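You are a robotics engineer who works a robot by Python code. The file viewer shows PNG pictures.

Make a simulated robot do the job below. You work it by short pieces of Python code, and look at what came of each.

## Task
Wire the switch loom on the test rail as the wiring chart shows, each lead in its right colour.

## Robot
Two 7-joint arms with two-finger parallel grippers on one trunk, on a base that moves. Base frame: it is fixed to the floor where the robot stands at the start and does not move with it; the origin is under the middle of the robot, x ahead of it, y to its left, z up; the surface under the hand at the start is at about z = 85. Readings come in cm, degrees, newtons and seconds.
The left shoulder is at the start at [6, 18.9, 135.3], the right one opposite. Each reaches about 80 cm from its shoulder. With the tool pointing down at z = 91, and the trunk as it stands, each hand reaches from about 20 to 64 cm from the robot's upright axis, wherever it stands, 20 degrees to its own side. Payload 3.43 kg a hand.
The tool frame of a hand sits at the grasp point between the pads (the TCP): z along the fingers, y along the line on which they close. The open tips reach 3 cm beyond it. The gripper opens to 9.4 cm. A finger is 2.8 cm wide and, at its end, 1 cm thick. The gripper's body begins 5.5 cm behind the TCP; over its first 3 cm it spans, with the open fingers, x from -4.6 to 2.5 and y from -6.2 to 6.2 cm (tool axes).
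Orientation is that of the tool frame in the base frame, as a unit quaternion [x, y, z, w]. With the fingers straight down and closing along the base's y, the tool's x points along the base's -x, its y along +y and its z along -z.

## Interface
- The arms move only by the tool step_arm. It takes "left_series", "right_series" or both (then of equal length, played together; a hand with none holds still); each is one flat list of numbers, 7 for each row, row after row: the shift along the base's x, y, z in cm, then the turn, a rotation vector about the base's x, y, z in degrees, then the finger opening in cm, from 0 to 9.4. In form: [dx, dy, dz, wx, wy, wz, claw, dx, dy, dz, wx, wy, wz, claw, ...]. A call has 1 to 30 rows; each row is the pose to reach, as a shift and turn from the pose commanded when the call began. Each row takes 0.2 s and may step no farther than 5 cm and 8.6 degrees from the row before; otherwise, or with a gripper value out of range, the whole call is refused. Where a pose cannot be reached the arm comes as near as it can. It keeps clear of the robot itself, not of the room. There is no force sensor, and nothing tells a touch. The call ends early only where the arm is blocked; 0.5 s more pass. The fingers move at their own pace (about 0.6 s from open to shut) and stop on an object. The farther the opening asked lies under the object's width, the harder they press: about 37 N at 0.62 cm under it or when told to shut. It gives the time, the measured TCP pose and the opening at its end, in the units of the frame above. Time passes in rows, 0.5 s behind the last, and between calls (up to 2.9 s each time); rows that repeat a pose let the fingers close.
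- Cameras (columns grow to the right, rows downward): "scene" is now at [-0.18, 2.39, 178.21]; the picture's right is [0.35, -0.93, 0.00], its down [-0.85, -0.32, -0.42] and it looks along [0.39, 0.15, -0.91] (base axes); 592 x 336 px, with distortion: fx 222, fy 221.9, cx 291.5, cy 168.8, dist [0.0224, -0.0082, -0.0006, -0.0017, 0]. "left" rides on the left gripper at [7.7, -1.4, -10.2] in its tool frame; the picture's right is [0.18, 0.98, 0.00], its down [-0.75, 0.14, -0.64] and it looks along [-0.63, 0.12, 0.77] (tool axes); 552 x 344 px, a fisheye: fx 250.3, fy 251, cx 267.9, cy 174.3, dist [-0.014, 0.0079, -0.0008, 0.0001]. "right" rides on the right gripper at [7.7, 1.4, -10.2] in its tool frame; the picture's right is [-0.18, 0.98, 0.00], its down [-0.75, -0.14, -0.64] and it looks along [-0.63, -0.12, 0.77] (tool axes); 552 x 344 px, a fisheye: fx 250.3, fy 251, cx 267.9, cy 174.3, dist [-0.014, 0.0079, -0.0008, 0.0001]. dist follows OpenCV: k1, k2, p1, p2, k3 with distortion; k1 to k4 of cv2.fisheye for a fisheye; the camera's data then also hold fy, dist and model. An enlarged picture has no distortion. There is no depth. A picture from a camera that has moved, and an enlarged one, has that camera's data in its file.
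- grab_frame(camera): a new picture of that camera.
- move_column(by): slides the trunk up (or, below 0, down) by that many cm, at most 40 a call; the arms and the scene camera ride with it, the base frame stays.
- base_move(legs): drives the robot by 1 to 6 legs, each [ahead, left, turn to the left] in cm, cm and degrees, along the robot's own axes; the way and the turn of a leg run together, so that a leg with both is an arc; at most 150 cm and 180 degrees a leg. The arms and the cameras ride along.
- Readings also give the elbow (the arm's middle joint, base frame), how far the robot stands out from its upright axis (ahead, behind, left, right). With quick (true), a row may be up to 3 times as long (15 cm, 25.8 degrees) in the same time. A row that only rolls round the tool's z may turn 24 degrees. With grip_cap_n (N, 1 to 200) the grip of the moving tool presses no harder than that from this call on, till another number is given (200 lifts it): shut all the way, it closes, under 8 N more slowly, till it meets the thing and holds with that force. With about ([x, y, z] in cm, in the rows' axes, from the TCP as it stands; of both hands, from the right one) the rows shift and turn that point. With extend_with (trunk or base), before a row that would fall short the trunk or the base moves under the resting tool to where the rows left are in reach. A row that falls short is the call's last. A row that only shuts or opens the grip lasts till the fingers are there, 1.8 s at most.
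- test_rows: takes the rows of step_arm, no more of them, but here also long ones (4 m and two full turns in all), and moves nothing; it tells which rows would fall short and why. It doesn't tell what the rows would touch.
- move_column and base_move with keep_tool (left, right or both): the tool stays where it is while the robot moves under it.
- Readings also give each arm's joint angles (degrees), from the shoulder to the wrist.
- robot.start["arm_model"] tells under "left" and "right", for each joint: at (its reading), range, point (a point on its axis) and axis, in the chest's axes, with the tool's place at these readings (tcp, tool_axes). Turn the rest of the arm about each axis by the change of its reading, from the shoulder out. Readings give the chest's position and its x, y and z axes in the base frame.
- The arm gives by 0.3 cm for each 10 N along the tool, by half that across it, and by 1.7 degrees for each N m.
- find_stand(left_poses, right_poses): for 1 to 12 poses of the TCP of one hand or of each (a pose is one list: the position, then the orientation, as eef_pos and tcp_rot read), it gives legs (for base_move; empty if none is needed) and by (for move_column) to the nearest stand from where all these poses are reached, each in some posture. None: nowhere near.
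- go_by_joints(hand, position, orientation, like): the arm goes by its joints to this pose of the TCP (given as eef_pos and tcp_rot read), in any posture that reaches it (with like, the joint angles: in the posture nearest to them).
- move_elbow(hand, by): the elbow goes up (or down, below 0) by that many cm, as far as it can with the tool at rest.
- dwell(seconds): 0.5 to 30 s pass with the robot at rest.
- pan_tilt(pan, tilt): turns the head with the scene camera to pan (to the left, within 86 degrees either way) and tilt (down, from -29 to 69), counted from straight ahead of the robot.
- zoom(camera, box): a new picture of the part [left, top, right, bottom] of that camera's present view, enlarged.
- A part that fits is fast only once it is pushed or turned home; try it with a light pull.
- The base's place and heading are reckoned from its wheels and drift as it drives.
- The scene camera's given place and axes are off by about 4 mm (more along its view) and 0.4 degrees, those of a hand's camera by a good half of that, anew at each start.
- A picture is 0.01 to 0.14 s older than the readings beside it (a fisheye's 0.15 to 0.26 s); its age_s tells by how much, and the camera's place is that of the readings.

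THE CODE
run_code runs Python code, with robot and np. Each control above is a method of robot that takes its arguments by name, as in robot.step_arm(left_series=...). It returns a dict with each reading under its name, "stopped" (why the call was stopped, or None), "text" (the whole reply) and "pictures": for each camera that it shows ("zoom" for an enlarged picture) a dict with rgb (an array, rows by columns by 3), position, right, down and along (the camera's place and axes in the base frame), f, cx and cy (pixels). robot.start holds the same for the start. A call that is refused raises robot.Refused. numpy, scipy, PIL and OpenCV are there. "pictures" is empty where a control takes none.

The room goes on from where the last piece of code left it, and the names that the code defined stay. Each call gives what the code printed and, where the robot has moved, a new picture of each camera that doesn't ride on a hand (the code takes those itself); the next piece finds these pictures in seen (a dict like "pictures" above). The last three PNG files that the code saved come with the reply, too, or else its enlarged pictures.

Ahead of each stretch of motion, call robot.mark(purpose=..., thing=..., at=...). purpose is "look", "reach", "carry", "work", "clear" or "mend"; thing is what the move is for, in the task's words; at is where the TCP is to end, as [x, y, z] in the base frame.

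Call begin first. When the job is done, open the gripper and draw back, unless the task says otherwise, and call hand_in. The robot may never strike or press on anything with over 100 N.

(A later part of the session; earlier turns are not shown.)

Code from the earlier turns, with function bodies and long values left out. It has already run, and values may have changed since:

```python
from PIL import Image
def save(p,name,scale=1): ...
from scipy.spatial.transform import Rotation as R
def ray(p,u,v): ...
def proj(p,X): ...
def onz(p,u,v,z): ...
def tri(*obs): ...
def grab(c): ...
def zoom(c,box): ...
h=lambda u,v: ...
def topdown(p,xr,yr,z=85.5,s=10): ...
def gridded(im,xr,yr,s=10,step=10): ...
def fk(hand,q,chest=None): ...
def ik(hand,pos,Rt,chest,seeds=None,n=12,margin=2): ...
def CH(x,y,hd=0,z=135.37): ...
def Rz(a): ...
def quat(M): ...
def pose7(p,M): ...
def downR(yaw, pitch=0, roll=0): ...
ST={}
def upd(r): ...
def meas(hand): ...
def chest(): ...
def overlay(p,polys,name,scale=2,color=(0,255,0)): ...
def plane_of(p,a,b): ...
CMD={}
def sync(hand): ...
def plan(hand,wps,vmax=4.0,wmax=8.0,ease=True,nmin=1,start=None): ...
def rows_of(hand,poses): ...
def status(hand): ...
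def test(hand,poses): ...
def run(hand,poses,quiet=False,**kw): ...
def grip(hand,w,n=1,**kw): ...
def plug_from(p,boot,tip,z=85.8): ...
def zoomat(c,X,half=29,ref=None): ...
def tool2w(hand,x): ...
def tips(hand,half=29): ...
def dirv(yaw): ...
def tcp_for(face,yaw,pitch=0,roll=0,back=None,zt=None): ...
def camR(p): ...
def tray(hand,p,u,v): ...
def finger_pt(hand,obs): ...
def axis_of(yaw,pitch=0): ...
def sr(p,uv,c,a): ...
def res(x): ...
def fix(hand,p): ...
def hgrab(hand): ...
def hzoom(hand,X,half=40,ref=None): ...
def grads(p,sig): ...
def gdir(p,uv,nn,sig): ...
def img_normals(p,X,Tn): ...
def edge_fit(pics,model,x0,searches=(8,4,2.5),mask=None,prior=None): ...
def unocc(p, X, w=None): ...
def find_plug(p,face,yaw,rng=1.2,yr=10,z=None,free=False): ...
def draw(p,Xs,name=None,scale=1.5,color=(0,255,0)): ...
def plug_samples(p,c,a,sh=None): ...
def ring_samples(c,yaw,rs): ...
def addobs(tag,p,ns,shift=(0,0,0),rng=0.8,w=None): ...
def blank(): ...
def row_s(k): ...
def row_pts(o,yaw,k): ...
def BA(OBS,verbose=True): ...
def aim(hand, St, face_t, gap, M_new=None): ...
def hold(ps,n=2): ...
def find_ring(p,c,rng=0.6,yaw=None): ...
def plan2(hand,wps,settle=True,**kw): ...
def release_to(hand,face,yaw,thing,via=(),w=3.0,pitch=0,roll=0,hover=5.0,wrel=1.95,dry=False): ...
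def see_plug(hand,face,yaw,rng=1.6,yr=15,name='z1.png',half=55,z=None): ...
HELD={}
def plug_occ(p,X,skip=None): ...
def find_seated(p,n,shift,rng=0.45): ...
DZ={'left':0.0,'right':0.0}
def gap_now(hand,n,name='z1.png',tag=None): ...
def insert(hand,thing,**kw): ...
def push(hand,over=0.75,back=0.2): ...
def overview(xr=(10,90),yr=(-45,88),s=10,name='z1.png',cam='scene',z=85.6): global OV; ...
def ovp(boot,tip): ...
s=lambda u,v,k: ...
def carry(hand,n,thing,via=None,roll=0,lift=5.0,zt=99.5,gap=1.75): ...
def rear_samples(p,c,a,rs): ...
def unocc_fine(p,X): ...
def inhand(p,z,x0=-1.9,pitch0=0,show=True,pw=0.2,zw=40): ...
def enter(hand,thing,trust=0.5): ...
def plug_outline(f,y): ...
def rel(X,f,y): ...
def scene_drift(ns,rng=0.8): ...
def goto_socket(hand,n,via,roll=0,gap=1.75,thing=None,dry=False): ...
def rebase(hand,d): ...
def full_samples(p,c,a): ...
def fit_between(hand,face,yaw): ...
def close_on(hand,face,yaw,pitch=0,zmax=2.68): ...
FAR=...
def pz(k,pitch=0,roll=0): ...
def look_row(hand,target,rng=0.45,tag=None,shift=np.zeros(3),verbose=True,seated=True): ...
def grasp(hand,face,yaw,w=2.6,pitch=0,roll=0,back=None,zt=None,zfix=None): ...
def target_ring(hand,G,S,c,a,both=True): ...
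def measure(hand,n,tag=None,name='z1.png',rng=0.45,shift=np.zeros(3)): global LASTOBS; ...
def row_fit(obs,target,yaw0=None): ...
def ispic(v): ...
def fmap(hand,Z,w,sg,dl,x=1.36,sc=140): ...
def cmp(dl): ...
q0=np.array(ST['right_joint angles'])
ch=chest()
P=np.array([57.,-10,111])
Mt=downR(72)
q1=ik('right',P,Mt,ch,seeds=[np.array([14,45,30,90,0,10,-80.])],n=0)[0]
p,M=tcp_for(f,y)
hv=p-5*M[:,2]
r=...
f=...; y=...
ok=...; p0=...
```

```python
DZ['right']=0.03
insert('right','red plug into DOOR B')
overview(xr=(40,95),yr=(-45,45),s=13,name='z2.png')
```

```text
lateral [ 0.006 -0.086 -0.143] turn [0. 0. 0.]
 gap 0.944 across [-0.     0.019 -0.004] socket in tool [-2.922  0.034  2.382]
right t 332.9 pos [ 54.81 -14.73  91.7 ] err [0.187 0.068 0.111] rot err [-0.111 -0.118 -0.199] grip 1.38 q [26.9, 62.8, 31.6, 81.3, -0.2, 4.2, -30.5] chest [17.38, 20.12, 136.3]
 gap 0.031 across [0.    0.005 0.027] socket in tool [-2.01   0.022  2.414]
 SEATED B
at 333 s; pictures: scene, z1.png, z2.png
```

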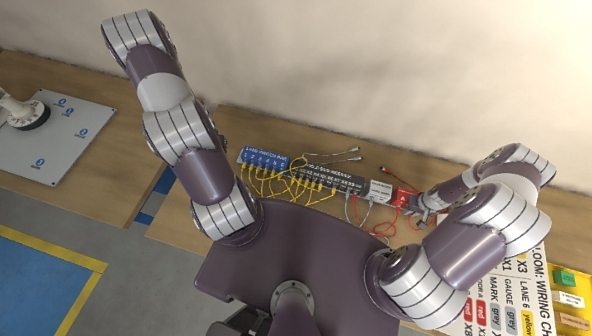

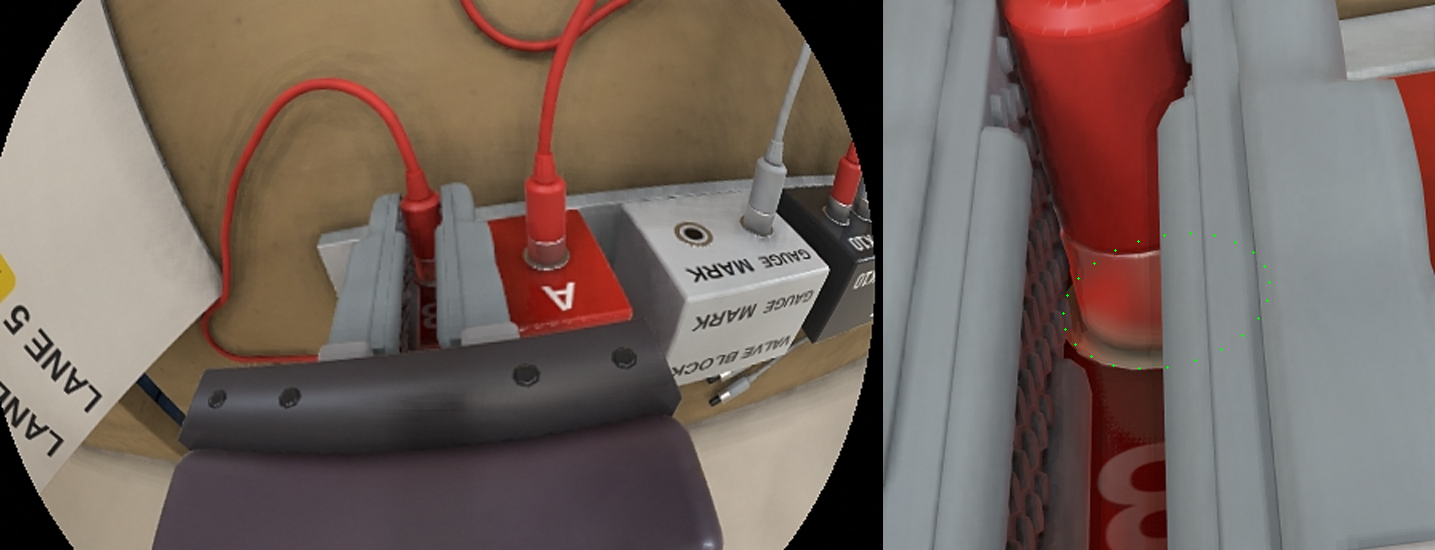

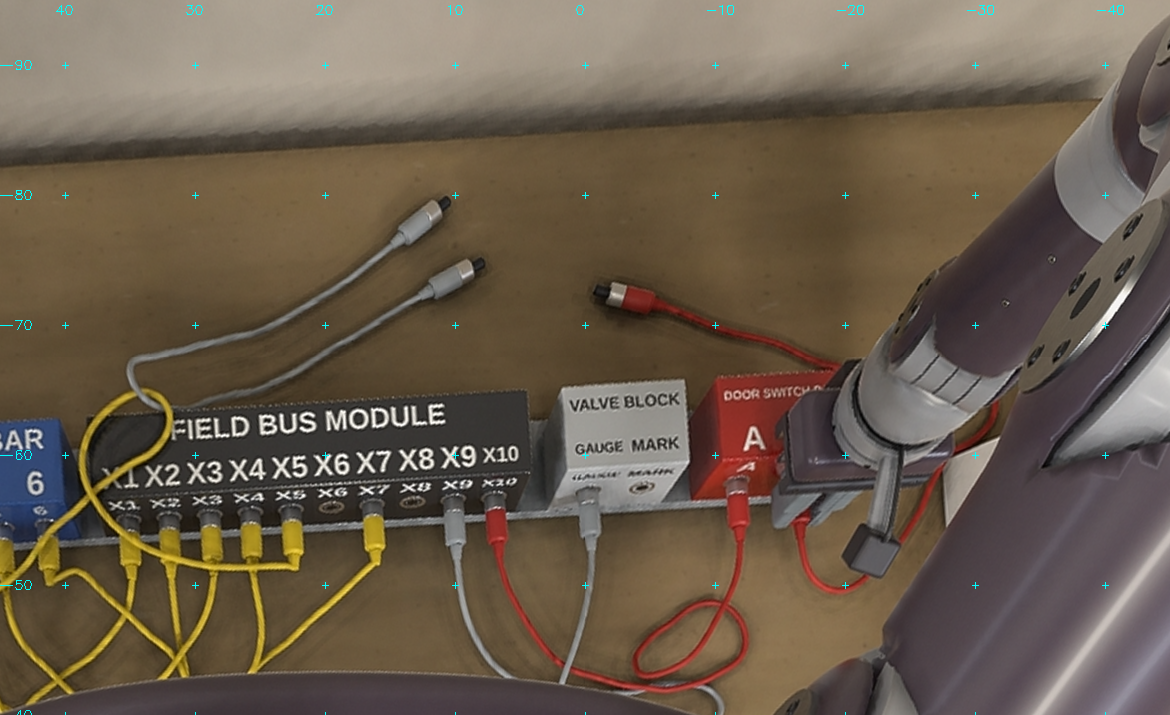

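```python
f,y=ovp((660,305),(594,293))
S0=grab('scene'); Z=zoomat('scene',f,20,S0); f,y=find_plug(Z,f,y,1.0,10)
via=[([56.5,-13.5,99.8],downR(20)),([66.5,-7.0,99.5],downR(62))]
ok=release_to('right',f,y,'other plug of the DOOR B lead',via=via,w=3.0)
if ok: f,y=see_plug('right',f,y)
```

```text
(array([72.286, -1.657, 85.6  ]), 79.69515353123415) len 5.2
plug [72.466 -1.821 85.6  ] yaw 77.1 res 0.30 n 74
every row is in reach
right t 337.4 pos [72.1  -3.88 92.96] err [ 0.08 -0.11 -0.11] rot err [ 0.108  0.232 -0.191] grip 2.99 q [5.9, 80.8, 13.3, 52.7, 0.1, 33.4, -83.0] chest [17.57, 20.19, 136.33]
plug [72.563 -1.441 85.6  ] yaw 76.3 res 0.28 n 75
 level [72.532 -1.488 85.718 76.439] 0.34 75
 free [72.536 -1.48  85.707 76.415  0.182] 0.39 75
 by command frame [72.501 -1.656 85.728]
at 337 s; pictures: scene, z1.png
```

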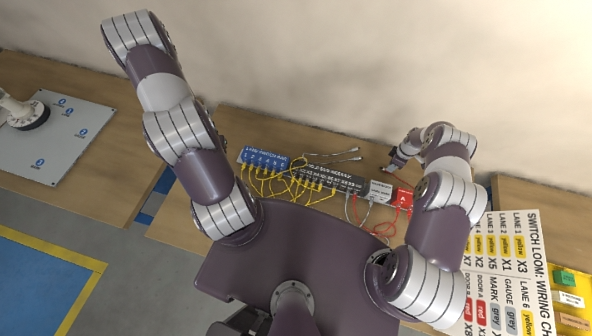

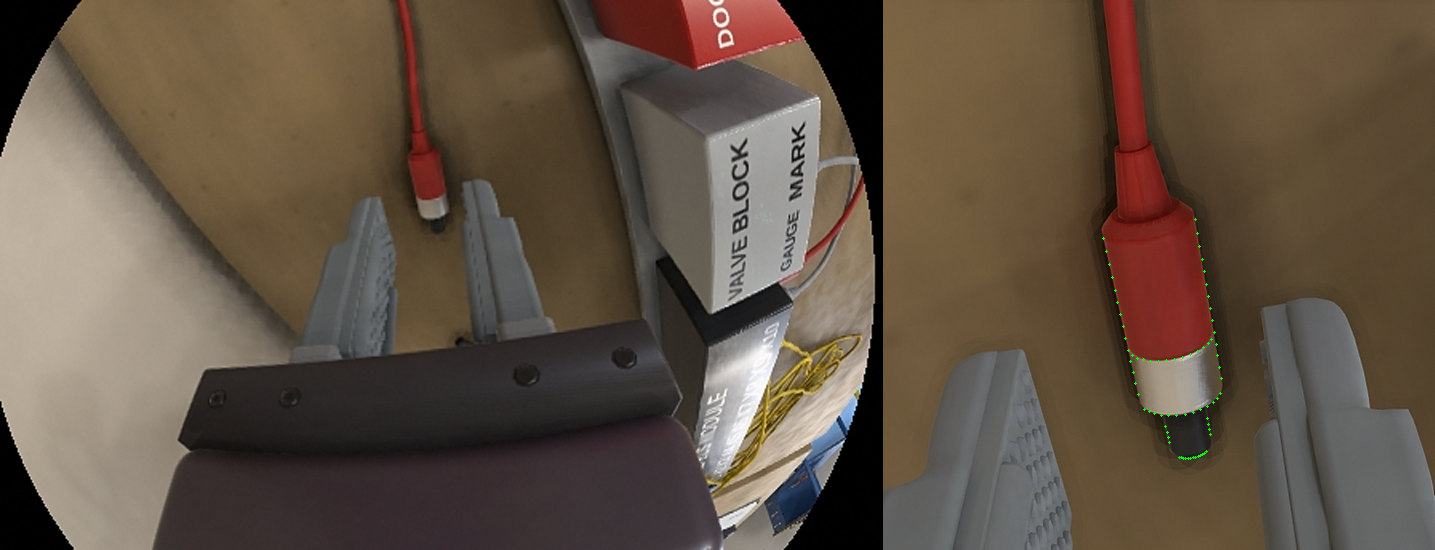

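```python
ok=grasp('right',f,y,w=2.6)
print(ok)
if ok:
    p0,M0,_=CMD['right']
    via=[(p0+[0,-0.5,6],M0),(np.array([66.0,-7.0,103.0]),downR(62)),(np.array([52.0,-5.0,105.0]),downR(40)),(np.array([40.0,6.0,101.0]),downR(22)),(np.array([42.0,13.0,97.5]),downR(10))]
    ok=goto_socket('right','X8',via,thing='red plug of the DOOR B lead to X8')
    if ok: measure('right','X8')
    overview(xr=(35,90),yr=(-45,45),s=13,name='z2.png')
```

```text
plug [72.646 -1.5   85.6  ] yaw 76.4 res 0.26 n 74
 before closing: face in tool [-1.96  -0.199  2.653] axis [-1.     0.     0.001] z at grip 2.681 res 0.35 n 109
NOT CLOSING
False
at 339 s; pictures: scene, z1.png
```

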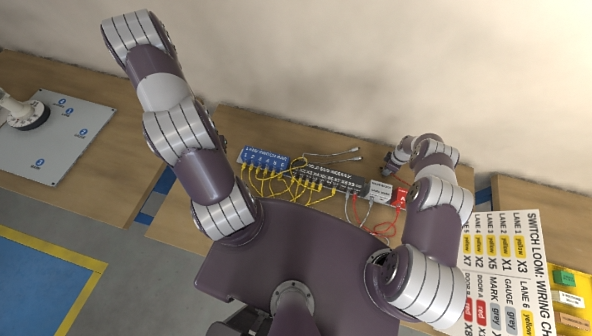

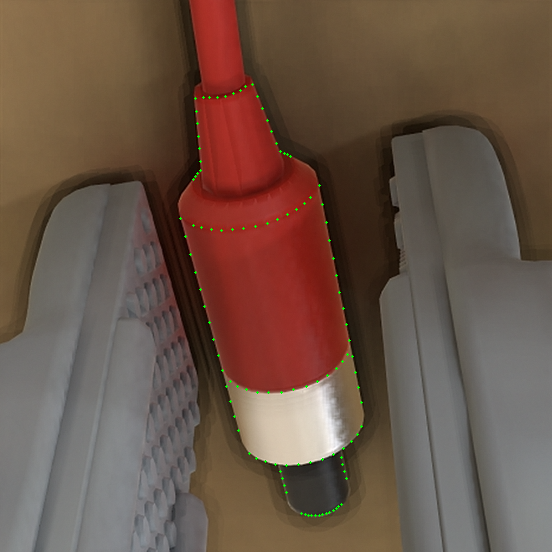

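```python
p0,M0,_=CMD['right']; p1=p0+M0@[0.04,-0.15,0.21]
run('right',[(p1,M0,2.6),(p1,M0,2.6)],quiet=True)
ok=close_on('right',np.array([72.646,-1.5,85.6]),76.4)
print(ok)
if ok:
    p0,M0,_=CMD['right']
    via=[(p0+[0,-0.5,6],M0),(np.array([66.0,-7.0,103.0]),downR(62)),(np.array([52.0,-5.0,105.0]),downR(40)),(np.array([40.0,6.0,101.0]),downR(22)),(np.array([42.0,13.0,97.5]),downR(10))]
    ok=goto_socket('right','X8',via,thing='red plug of the DOOR B lead to X8')
    if ok: measure('right','X8')
    overview(xr=(35,90),yr=(-45,45),s=13,name='z2.png')
```

```text
plug [72.635 -1.851 85.6  ] yaw 76.5 res 0.99 n 75
 before closing: face in tool [-1.93  -0.129  2.597] axis [-1.     0.001  0.002] z at grip 2.623 res 0.29 n 106
right t 339.8 pos [72.06 -3.78 88.02] err [-0.109 -0.105  0.096] rot err [ 0.071 -0.09  -0.086] grip 1.36 q [5.7, 93.1, 9.4, 42.3, 0.3, 35.2, -82.4] chest [17.58, 20.19, 136.33]
True
every row is in reach
right t 344.5 pos [51.32 13.73 91.78] err [ 0.075  0.124 -0.113] rot err [ 0.115  0.004 -0.081] grip 1.37 q [-23.9, 57.9, 39.0, 86.7, -2.1, -3.7, 22.1] chest [17.43, 20.14, 136.5]
 row ['X6', 'X5', 'X4', 'GAUGE', 'X3', 'MARK', 'X2'] res [0.2 1.1 2.7 2.2 2.2 0.2 2. ] S [55.015 13.865 89.285  3.615  0.098]
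 socket in tool [-3.624 -0.249  2.67 ] axis [-1.    -0.002 -0.   ]
 in hand: face x -1.996 y 0.011 z 2.392 yaw -0.10 pitch 0.81 tip [-3.195  0.005  2.347] res 0.57 n 69
 target ring moves it by [-0.002  0.002 -0.002] res 0.26 n 37
 pin to hole: along 0.413, across [ 0.001 -0.251  0.3  ]
at 345 s; pictures: scene, z1.png, z2.png
```

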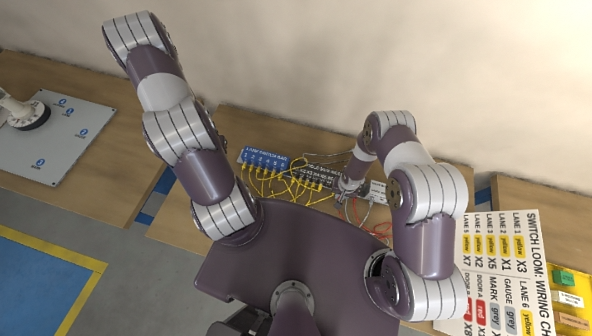

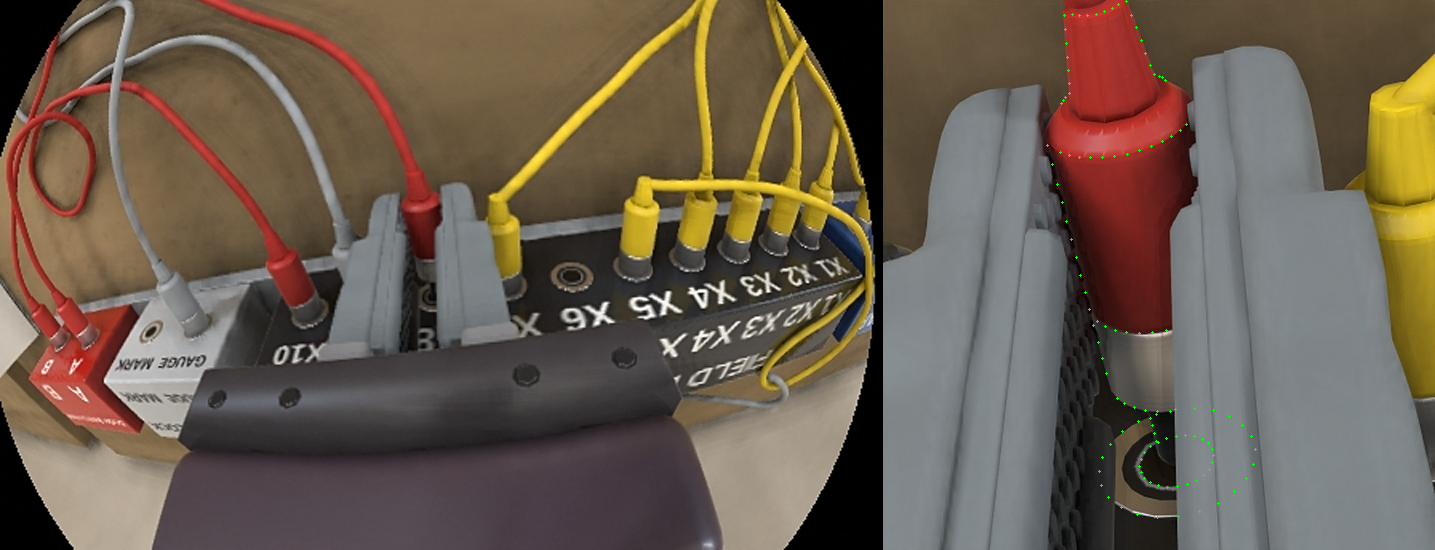

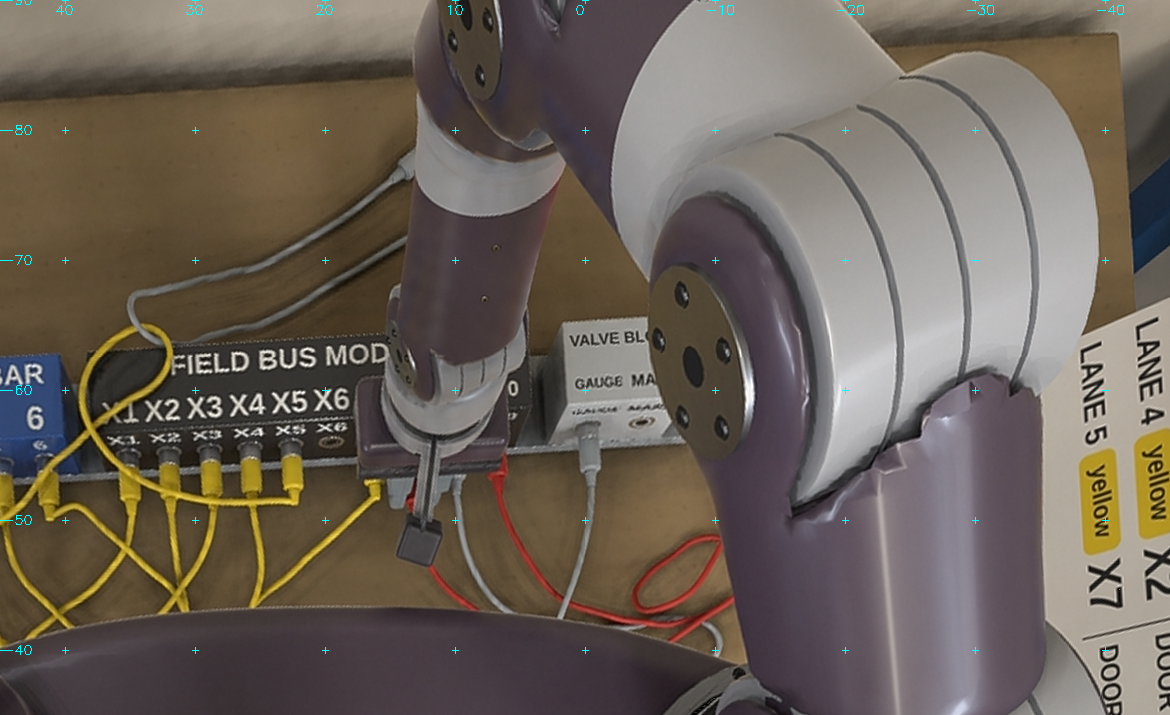

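```python
insert('right','red plug into X8')
```

```text
lateral [ 0.016 -0.25  -0.225] turn [0.    0.813 0.   ]
 gap 1.126 across [ 0.     0.125 -0.047] socket in tool [-3.136  0.125  2.319]
NOT ENTERED
at 346 s; pictures: scene, z1.png
```

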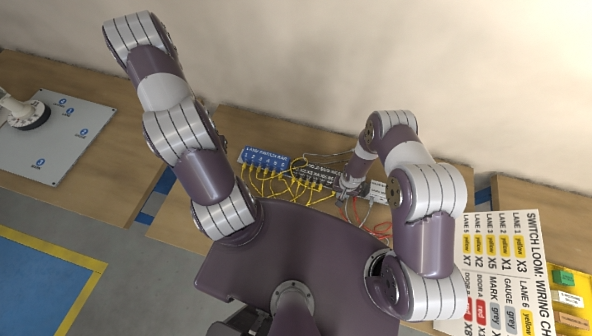

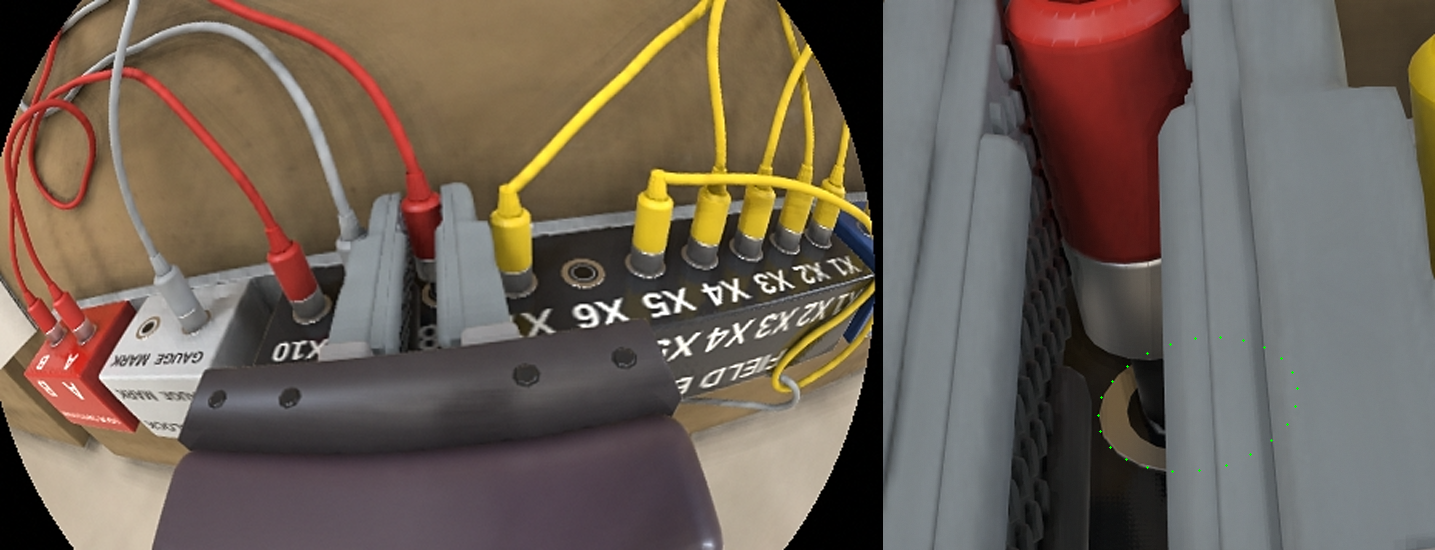

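```python
p0,M,_=CMD['right']; Hd=HELD['right']; F=Hd['flush']; ax=Hd['ax']
p1=F-1.65*ax+M@[0,0.10,-0.04]
robot.mark(purpose='mend',thing='red plug that met the rim of X8',at=[float(v) for v in p1])
run('right',[(F-1.55*ax,M,0.0),(p1,M,0.0),(p1,M,0.0),(p1,M,0.0)])
Hd['z']=2.43
measure('right','X8')
```

```text
right t 346.5 pos [51.28 13.52 91.82] err [0.028 0.065 0.112] rot err [-0.202 -0.017  0.035] grip 1.37 q [-23.6, 58.5, 38.2, 86.5, -2.8, -2.5, 22.6] chest [17.41, 20.16, 136.49]
 row ['X6', 'X5', 'X4', 'GAUGE', 'X3', 'MARK', 'X2'] res [0.1 0.9 1.  1.8 2.  0.  0.5] S [54.951 13.943 89.381  3.646 -0.056]
 socket in tool [-3.667  0.012  2.397] axis [-1.    -0.002 -0.014]
 in hand: face x -1.994 y 0.011 z 2.389 yaw -0.09 pitch 0.89 tip [-3.193  0.006  2.339] res 0.48 n 69
 target ring moves it by [-0.001  0.013 -0.001] res 0.44 n 32
 pin to hole: along 0.458, across [-0.001  0.019  0.041]
at 347 s; pictures: scene, z1.png
```

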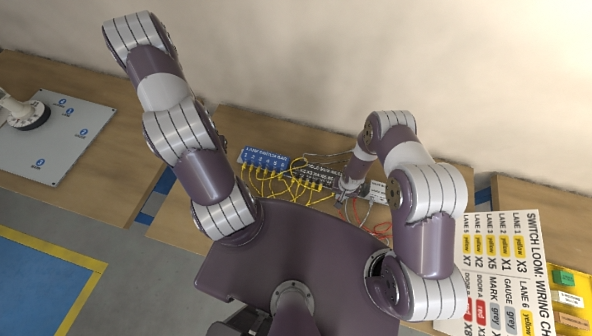

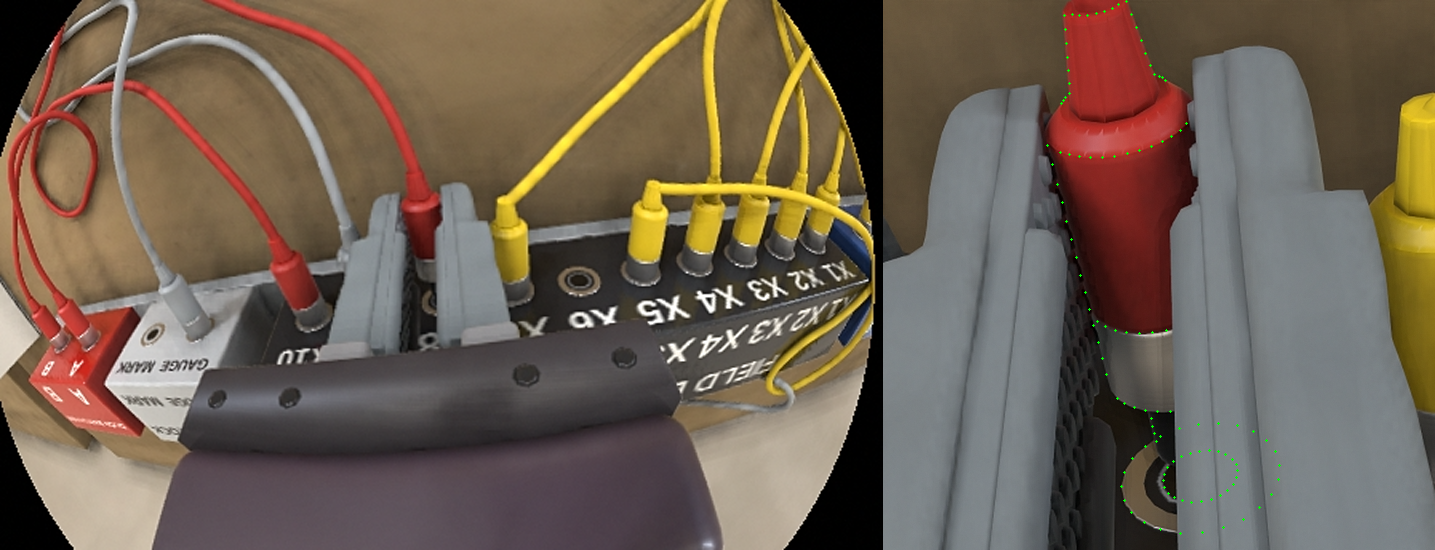

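```python
insert('right','red plug into X8')
```

```text
lateral [-0.001  0.02  -0.011] turn [0. 0. 0.]
 gap 1.061 across [-0.    -0.016  0.018] socket in tool [-3.069 -0.014  2.385]
NOT ENTERED
at 348 s; pictures: scene, z1.png
```

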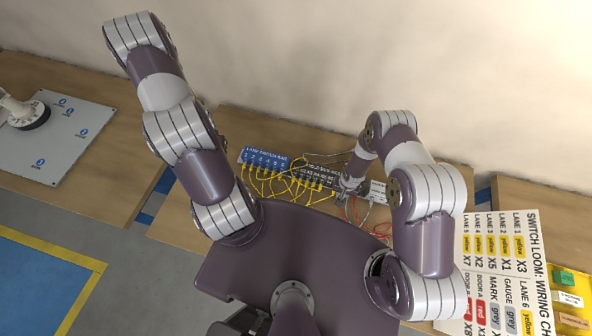

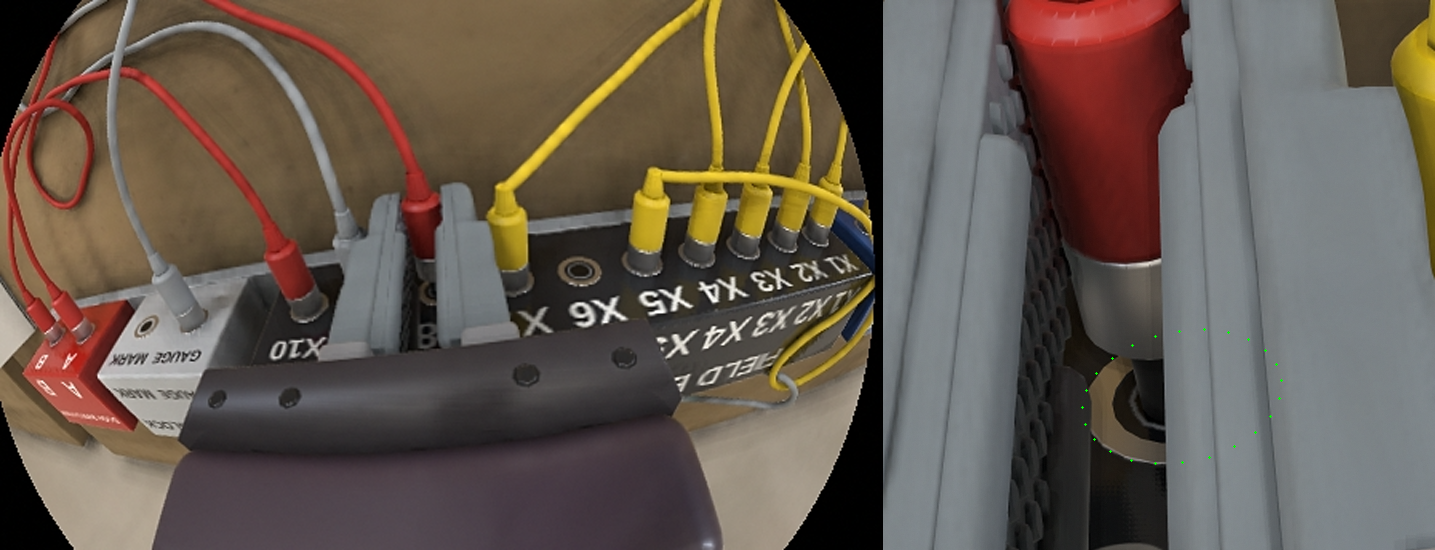

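```python
status('right'); print(gap_now('right','X8'))
G=hgrab('right'); Z=hzoom('right',G['T']+G['Rt']@[-2.9,0,2.4],20,G); print(G['T'],CMD['right'][0])
Hd=HELD['right']; c=G['T']+G['Rt']@Hd['c']; a=G['Rt']@Hd['a']
r=target_ring('right',G,G['T']+G['Rt']@[-3.069,-0.014,2.385],Hd['c'],Hd['a'])
if r is not None: print((r[1]-G['T'])@G['Rt'],r[2:])
Image.fromarray(Z['rgb']).resize((900,900),Image.BICUBIC).save('z2.png')
```

```text
right t 347.6 pos [51.94 13.51 91.89] err [-0.267 -0.027  0.193] rot err [-0.205  0.098  0.15 ] grip 1.37 q [-23.1, 59.4, 36.8, 85.9, -3.9, -1.2, 23.0] chest [17.37, 20.4, 136.64]
 gap 1.061 across [-0.    -0.016  0.018] socket in tool [-3.069 -0.015  2.385]
1.060741079112141
[51.911 13.6   91.798] [52.207 13.537 91.697]
[-3.069  0.009  2.378] (0.2801880699973451, 11)
at 348 s; pictures: z1.png, z2.png
```

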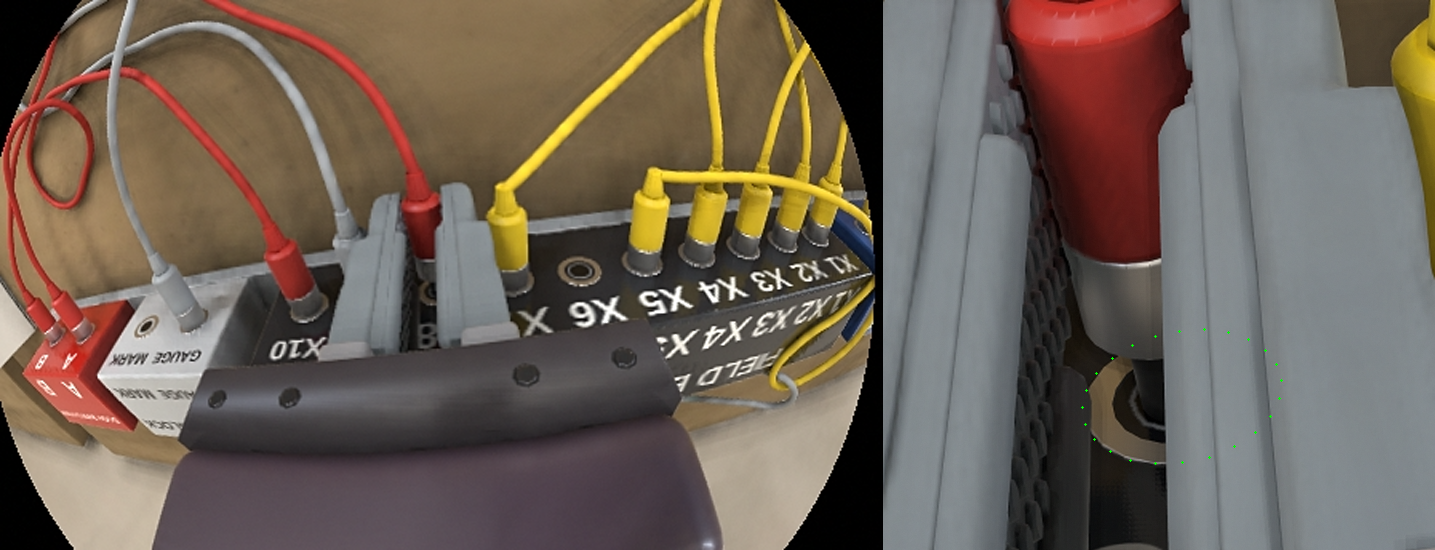

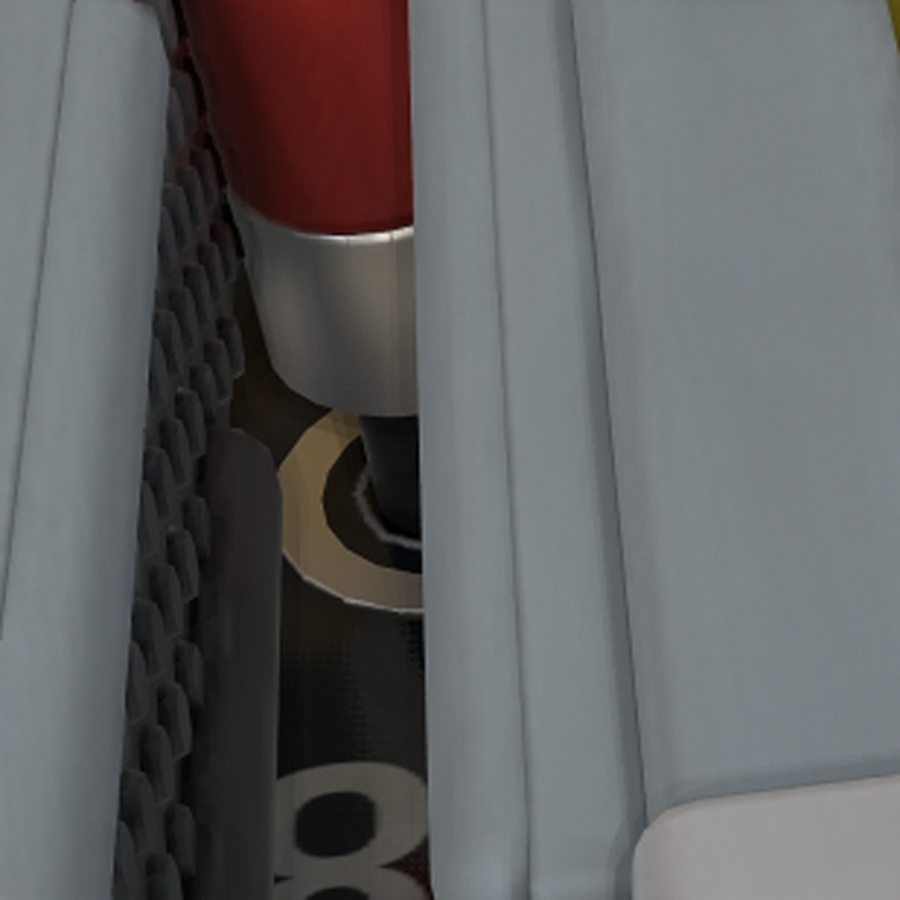

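```python
p0,M,_=CMD['right']; Hd=HELD['right']; F=Hd['flush']; ax=Hd['ax']
robot.mark(purpose='work',thing='red plug into X8',at=[float(v) for v in F])
run('right',[(F-0.35*ax,M,0.0),(F-0.3*ax,M,0.0),(F-0.3*ax,M,0.0)])
g_=gap_now('right','X8')
if g_<0.85: push('right',over=0.85)
```

```text
right t 348.3 pos [52.38 13.65 91.75] err [-0.226  0.087  0.053] rot err [-0.433  0.09   0.266] grip 1.37 q [-23.0, 60.0, 35.8, 85.9, -4.1, -0.7, 23.0] chest [17.34, 20.4, 136.64]
 gap 0.688 across [-0.    -0.006  0.023] socket in tool [-2.696 -0.002  2.395]
right t 350.3 pos [52.99 13.62 91.8 ] err [0.284 0.051 0.103] rot err [-0.204 -0.018 -0.312] grip 1.37 q [-22.9, 61.7, 30.7, 89.4, -3.0, -1.1, 22.3] chest [17.48, 20.16, 136.03]
 gap 0.017 across [ 0.    -0.02  -0.002] socket in tool [-2.026 -0.012  2.381]
 SEATED X8
at 350 s; pictures: scene, z1.png
```

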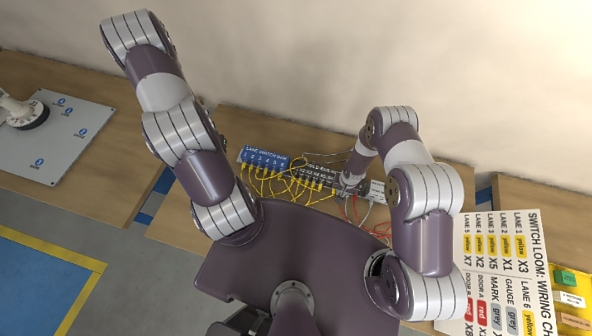

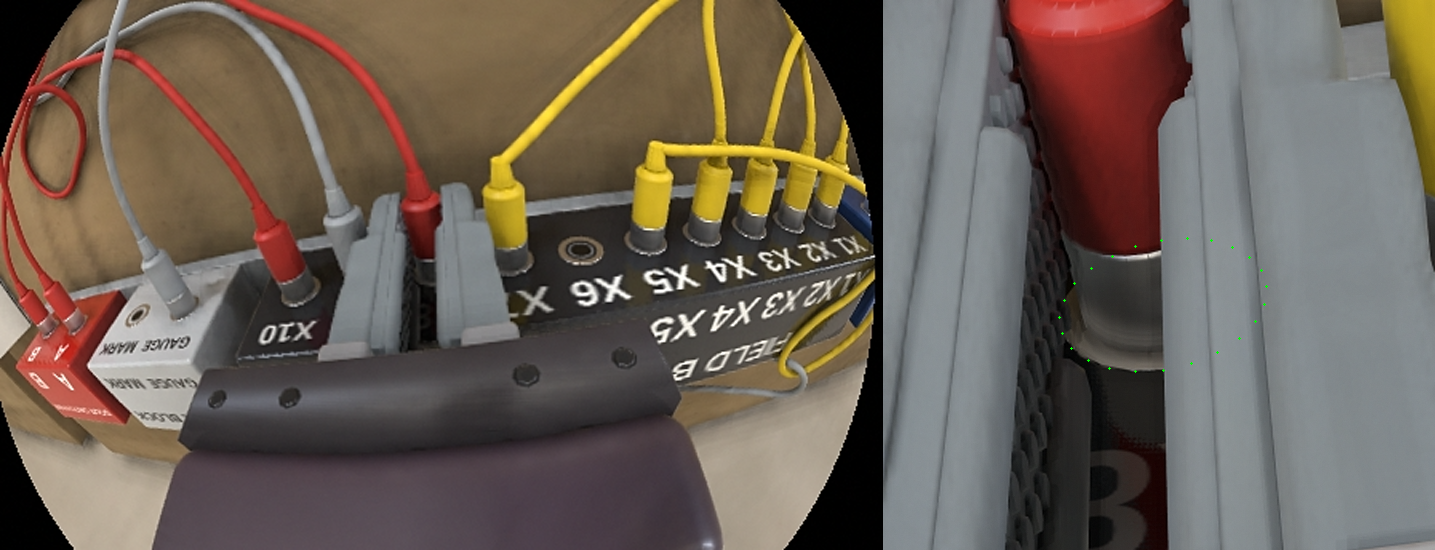

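```python
f,y=FAR['G2b']; f=f+[0.1,0.2,0]
p0,M0,_=CMD['right']
for ro in (4,6,8,10):
    p,M=tcp_for(f,y,0,ro); print(ro,p, [q.round(0) for q in ik('right',p,M,chest(),seeds=[np.array([-12,95,0,45,10,30,60.])],n=0)])
    test('right',[(p0+[0,0,8],M0,2),(p-5*M[:,2]+[0,0,5],M,2.6),(p-5*M[:,2],M,2.6),(p,M,2.6)])
```

```text
4 [77.62  13.107 88.064] []
right hand would fall short: row 2, 3, 4 (row 2: the arm can't take that pose from this posture; short by 23.4 cm and 53.0 degrees; the last pose is in reach with the trunk moved by -5.0 cm; with extend_with the robot looks for a place from which the rows are in reach)
6 [77.552 13.054 88.056] []
right hand would fall short: row 2, 3, 4 (row 2: the arm can't take that pose from this posture; short by 23.2 cm and 53.0 degrees; the last pose is in reach with the trunk moved by -15.0 cm; with extend_with the robot looks for a place from which the rows are in reach)
8 [77.485 13.001 88.046] []
right hand would fall short: row 2, 3, 4 (row 2: joint 7 at its end (1 is at the shoulder); short by 21.0 cm and 48.0 degrees; the last pose is in reach with the trunk moved by -15.0 cm; with extend_with the robot looks for a place from which the rows are in reach)
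10 [77.418 12.948 88.032] [array([-11., 111.,  -8.,  28.,   7.,  40.,  57.])]
right hand would fall short: row 2, 3, 4 (row 2: joint 7 at its end (1 is at the shoulder); short by 20.1 cm and 46.0 degrees; another posture of the arm reaches the last pose; with extend_with the robot looks for a place from which the rows are in reach)
at 350 s; pictures: scene
```

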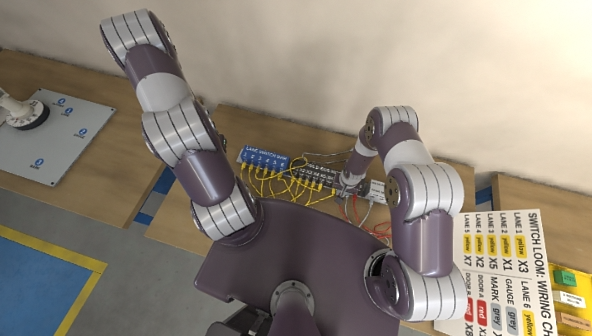

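```python
RO=11
via=[([55.5,13.3,99.8],downR(-6)),([64.0,12.8,100.0],downR(-26,0,1)),([72.0,12.5,97.5],downR(-44,0,6.5))]
p,M=tcp_for(f,y,0,RO,zt=2.52)
p0,M0,_=CMD['right']
ps=plan('right',[(p0+[0,0,3],M0,2)]+[(np.array(v[0]),v[1],2.6) for v in via]+[(p-5*M[:,2],M,2.6),(p,M,2.3)])
if 'every row' in test('right',ps):
    ok=release_to('right',f,y,'grey plug for X6',via=via,w=2.8,roll=RO)
    if ok: f,y=see_plug('right',f,y)
```

```text
every row is in reach
every row is in reach
right t 354.1 pos [76.48 12.32 92.84] err [-0.155 -0.012 -0.093] rot err [0.039 0.437 0.397] grip 2.78 q [-9.8, 95.4, -5.6, 52.7, 11.4, 28.6, 51.7] chest [17.56, 20.14, 137.3]
plug [79.078 11.573 85.6  ] yaw -51.4 res 0.25 n 75
 level [ 79.086  11.562  85.573 -51.405] 0.26 74
 free [ 79.103  11.548  85.539 -51.427   0.354] 0.25 75
 by command frame [79.208 11.556 85.534]
at 354 s; pictures: scene, z1.png
```

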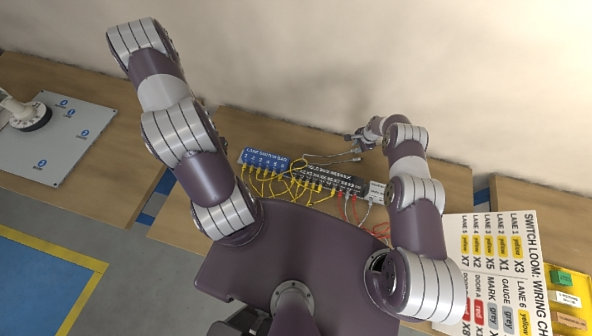

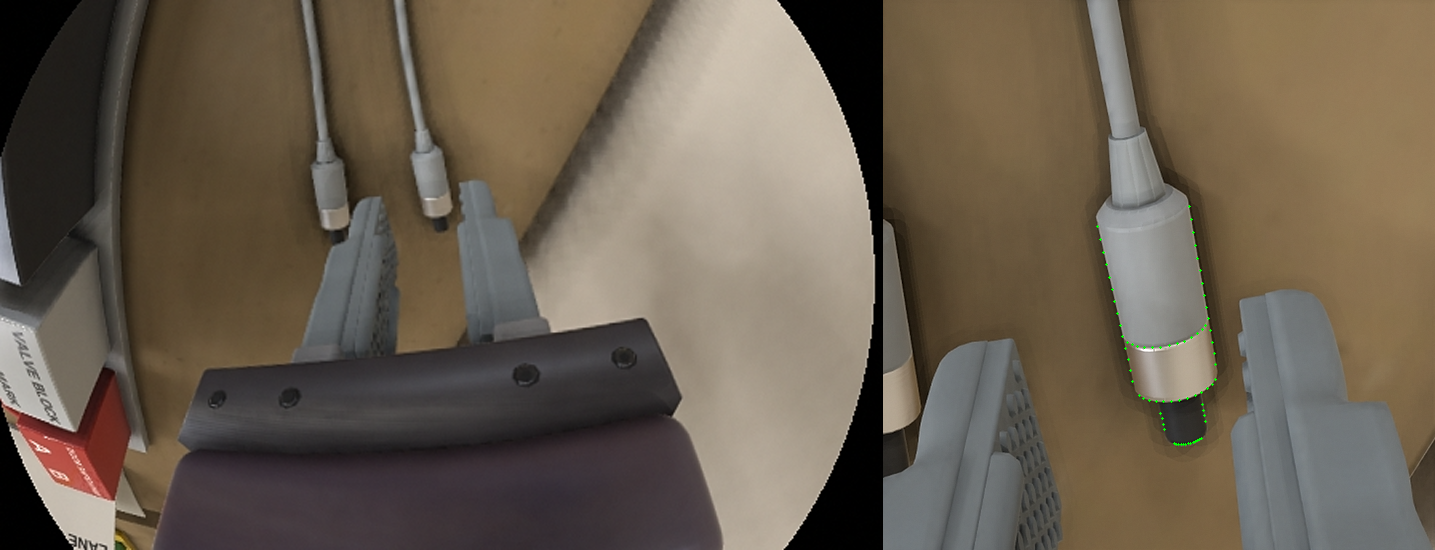

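```python
p,M=tcp_for(np.array([f[0],f[1],85.57]),y,0,RO,zt=2.5); p0,M0,_=CMD['right']
if 'every row' in test('right',[(p-2.2*M[:,2],M,2.3),(p,M,2.3)]):
    ok=grasp('right',f,y,w=2.3,roll=RO,zt=2.5,zfix=85.57)
    print(ok)
    if ok:
        p0,M0,_=CMD['right']
        via=[(p0-5.0*M0[:,2],M0),(np.array([71.0,15.0,99.0]),downR(-38,0,4)),(np.array([62.0,17.5,101.0]),downR(-18,0,0)),(np.array([52.5,18.8,99.8]),downR(-2))]
        ok=goto_socket('right','X6',via,thing='grey plug to X6',gap=1.85)
        if ok: measure('right','X6')
        overview(xr=(35,90),yr=(-25,65),s=13,name='z2.png')
```

```text
right hand would fall short: row 2 (row 2: the arm is stretched; short by 0.6 cm and 0.0 degrees; the last pose is in reach with the trunk moved by -15.0 cm; with extend_with the robot looks for a place from which the rows are in reach)
at 354 s; pictures: scene
```

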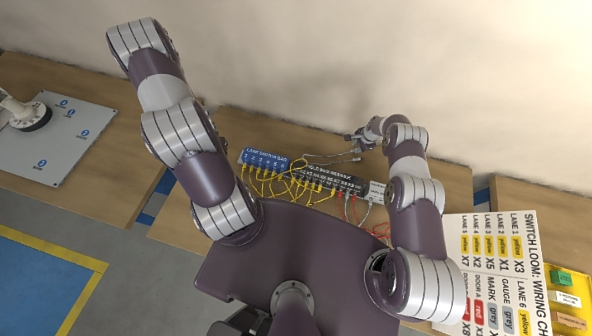

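```python
c0,Rc=chest()
for dz in (0,-2,-3):
    print(dz,[q.round(0) for q in ik('right',p,M,(c0+[0,0,dz],Rc),seeds=[np.array([-12,95,0,45,10,30,60.])],n=0)])
pm0=meas('right')[0]; pl0=meas('left')[0]
r=upd(robot.move_column(by=-3)); print(r['stopped'])
dz=meas('right')[0][2]-pm0[2]; print(dz,ST['chest position'])
rebase('right',[0,0,-3]); rebase('left',[0,0,-3]); status('right'); status('left')
test('right',[(p-1.2*M[:,2],M,2.3),(p,M,2.3)])
f2,y2=see_plug('right',f,y,rng=0.8,yr=5)
```

```text
0 []
-2 [array([-10., 106.,  -5.,  34.,   9.,  36.,  55.])]
-3 [array([-10., 102.,  -3.,  37.,   9.,  34.,  55.])]
None
-2.9399999999999977 [17.48, 20.24, 134.26]
right t 355.2 pos [76.51 12.34 89.9 ] err [-0.125  0.008 -0.033] rot err [-0.022  0.262 -0.133] grip 2.78 q [-9.9, 95.6, -6.4, 53.4, 11.1, 28.2, 52.4] chest [17.48, 20.24, 134.26]
left t 355.2 pos [ 43.94  61.81 103.12] err [-0.06 -0.19  0.12] rot err [ 0.112  0.025 -0.29 ] grip 2.97 q [48.1, 38.8, 25.3, 112.8, 1.4, 3.0, -24.7] chest [17.48, 20.24, 134.26]
every row is in reach
plug [79.129 11.715 85.6  ] yaw -51.5 res 0.71 n 53
 level [ 79.022  11.823  85.804 -51.389] 0.23 52
 free [ 79.029  11.817  85.793 -51.381   0.193] 0.24 53
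 by command frame [79.096 11.496 85.673]
at 355 s; pictures: scene, z1.png
```

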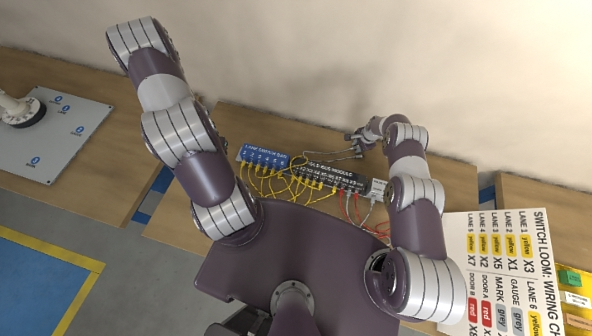

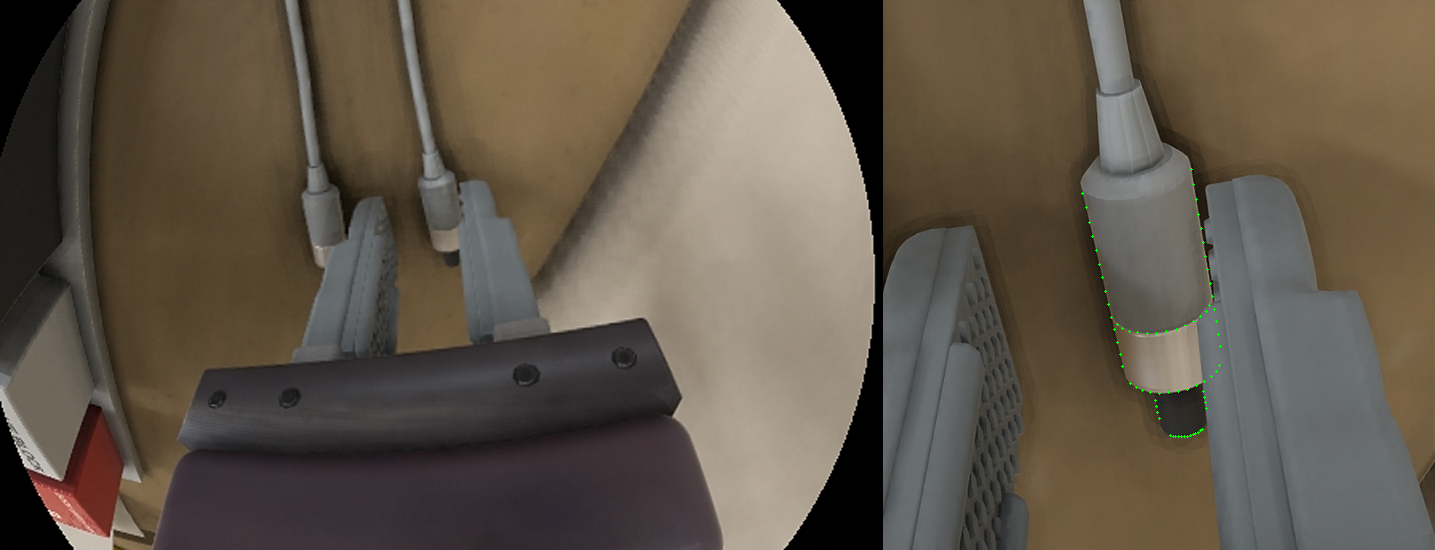

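```python
fm=np.array([79.15,11.52,85.58]); p,M=tcp_for(fm,-51.4,0,RO,zt=2.5)
ok=run('right',[(p-1.5*M[:,2],M,2.5),(p-0.5*M[:,2],M,2.3),(p,M,2.3),(p,M,2.3),(p,M,2.3)])
ok=ok and close_on('right',fm,-51.4)
print(ok)
if ok:
    p0,M0,_=CMD['right']
    via=[(p0-5.0*M0[:,2],M0),(np.array([71.0,15.0,99.0]),downR(-38,0,4)),(np.array([63.0,17.5,101.0]),downR(-18,0,0)),(np.array([52.5,18.8,99.8]),downR(-2))]
    ok=goto_socket('right','X6',via,thing='grey plug to X6',gap=1.85)
    if ok: measure('right','X6')
    overview(xr=(35,90),yr=(-25,65),s=13,name='z2.png')
```

```text
right t 356.3 pos [77.33 12.84 88.47] err [-0.199  0.055  0.436] rot err [-0.263  0.341 -0.134] grip 2.33 q [-10.2, 103.6, -9.0, 42.4, 9.1, 34.0, 54.4] chest [17.27, 20.25, 134.42]
plug [79.137 11.738 85.6  ] yaw -51.4 res 0.63 n 61
 before closing: face in tool [-1.939  0.018  2.77 ] axis [-1.    -0.001 -0.   ] z at grip 2.801 res 0.32 n 98
NOT CLOSING
False
at 356 s; pictures: scene, z1.png
```

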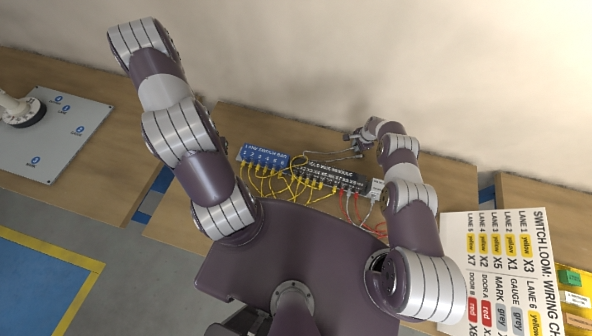

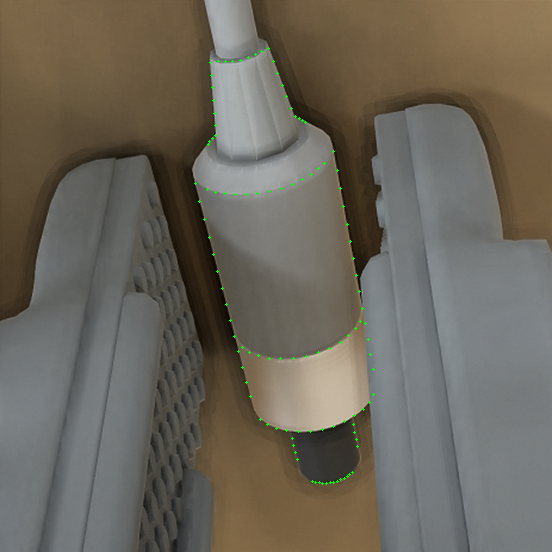

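```python
p0,M0,_=CMD['right']; p1=p0+M0@[0.06,0,0.33]
run('right',[(p1,M0,2.3),(p1,M0,2.3),(p1,M0,2.3)])
ok=close_on('right',np.array([79.137,11.738,85.6]),-51.4)
print(ok)
if ok:
    p0,M0,_=CMD['right']
    via=[(p0-5.0*M0[:,2],M0),(np.array([71.0,15.0,99.0]),downR(-38,0,4)),(np.array([63.0,17.5,101.0]),downR(-18,0,0)),(np.array([52.5,18.8,99.8]),downR(-2))]
    ok=goto_socket('right','X6',via,thing='grey plug to X6',gap=1.85)
    if ok: measure('right','X6')
    overview(xr=(35,90),yr=(-25,65),s=13,name='z2.png')
```

```text
right t 357.0 pos [77.35 12.86 88.46] err [-0.191 -0.012  0.75 ] rot err [-0.316  0.493 -0.129] grip 2.36 q [-10.3, 104.7, -9.5, 40.6, 8.5, 35.3, 55.2] chest [17.18, 20.16, 134.39]
plug [79.142 11.735 85.6  ] yaw -51.5 res 0.34 n 64
 before closing: face in tool [-1.933  0.005  2.755] axis [-1.    -0.     0.002] z at grip 2.781 res 0.31 n 101
NOT CLOSING
False
at 357 s; pictures: scene, z1.png
```

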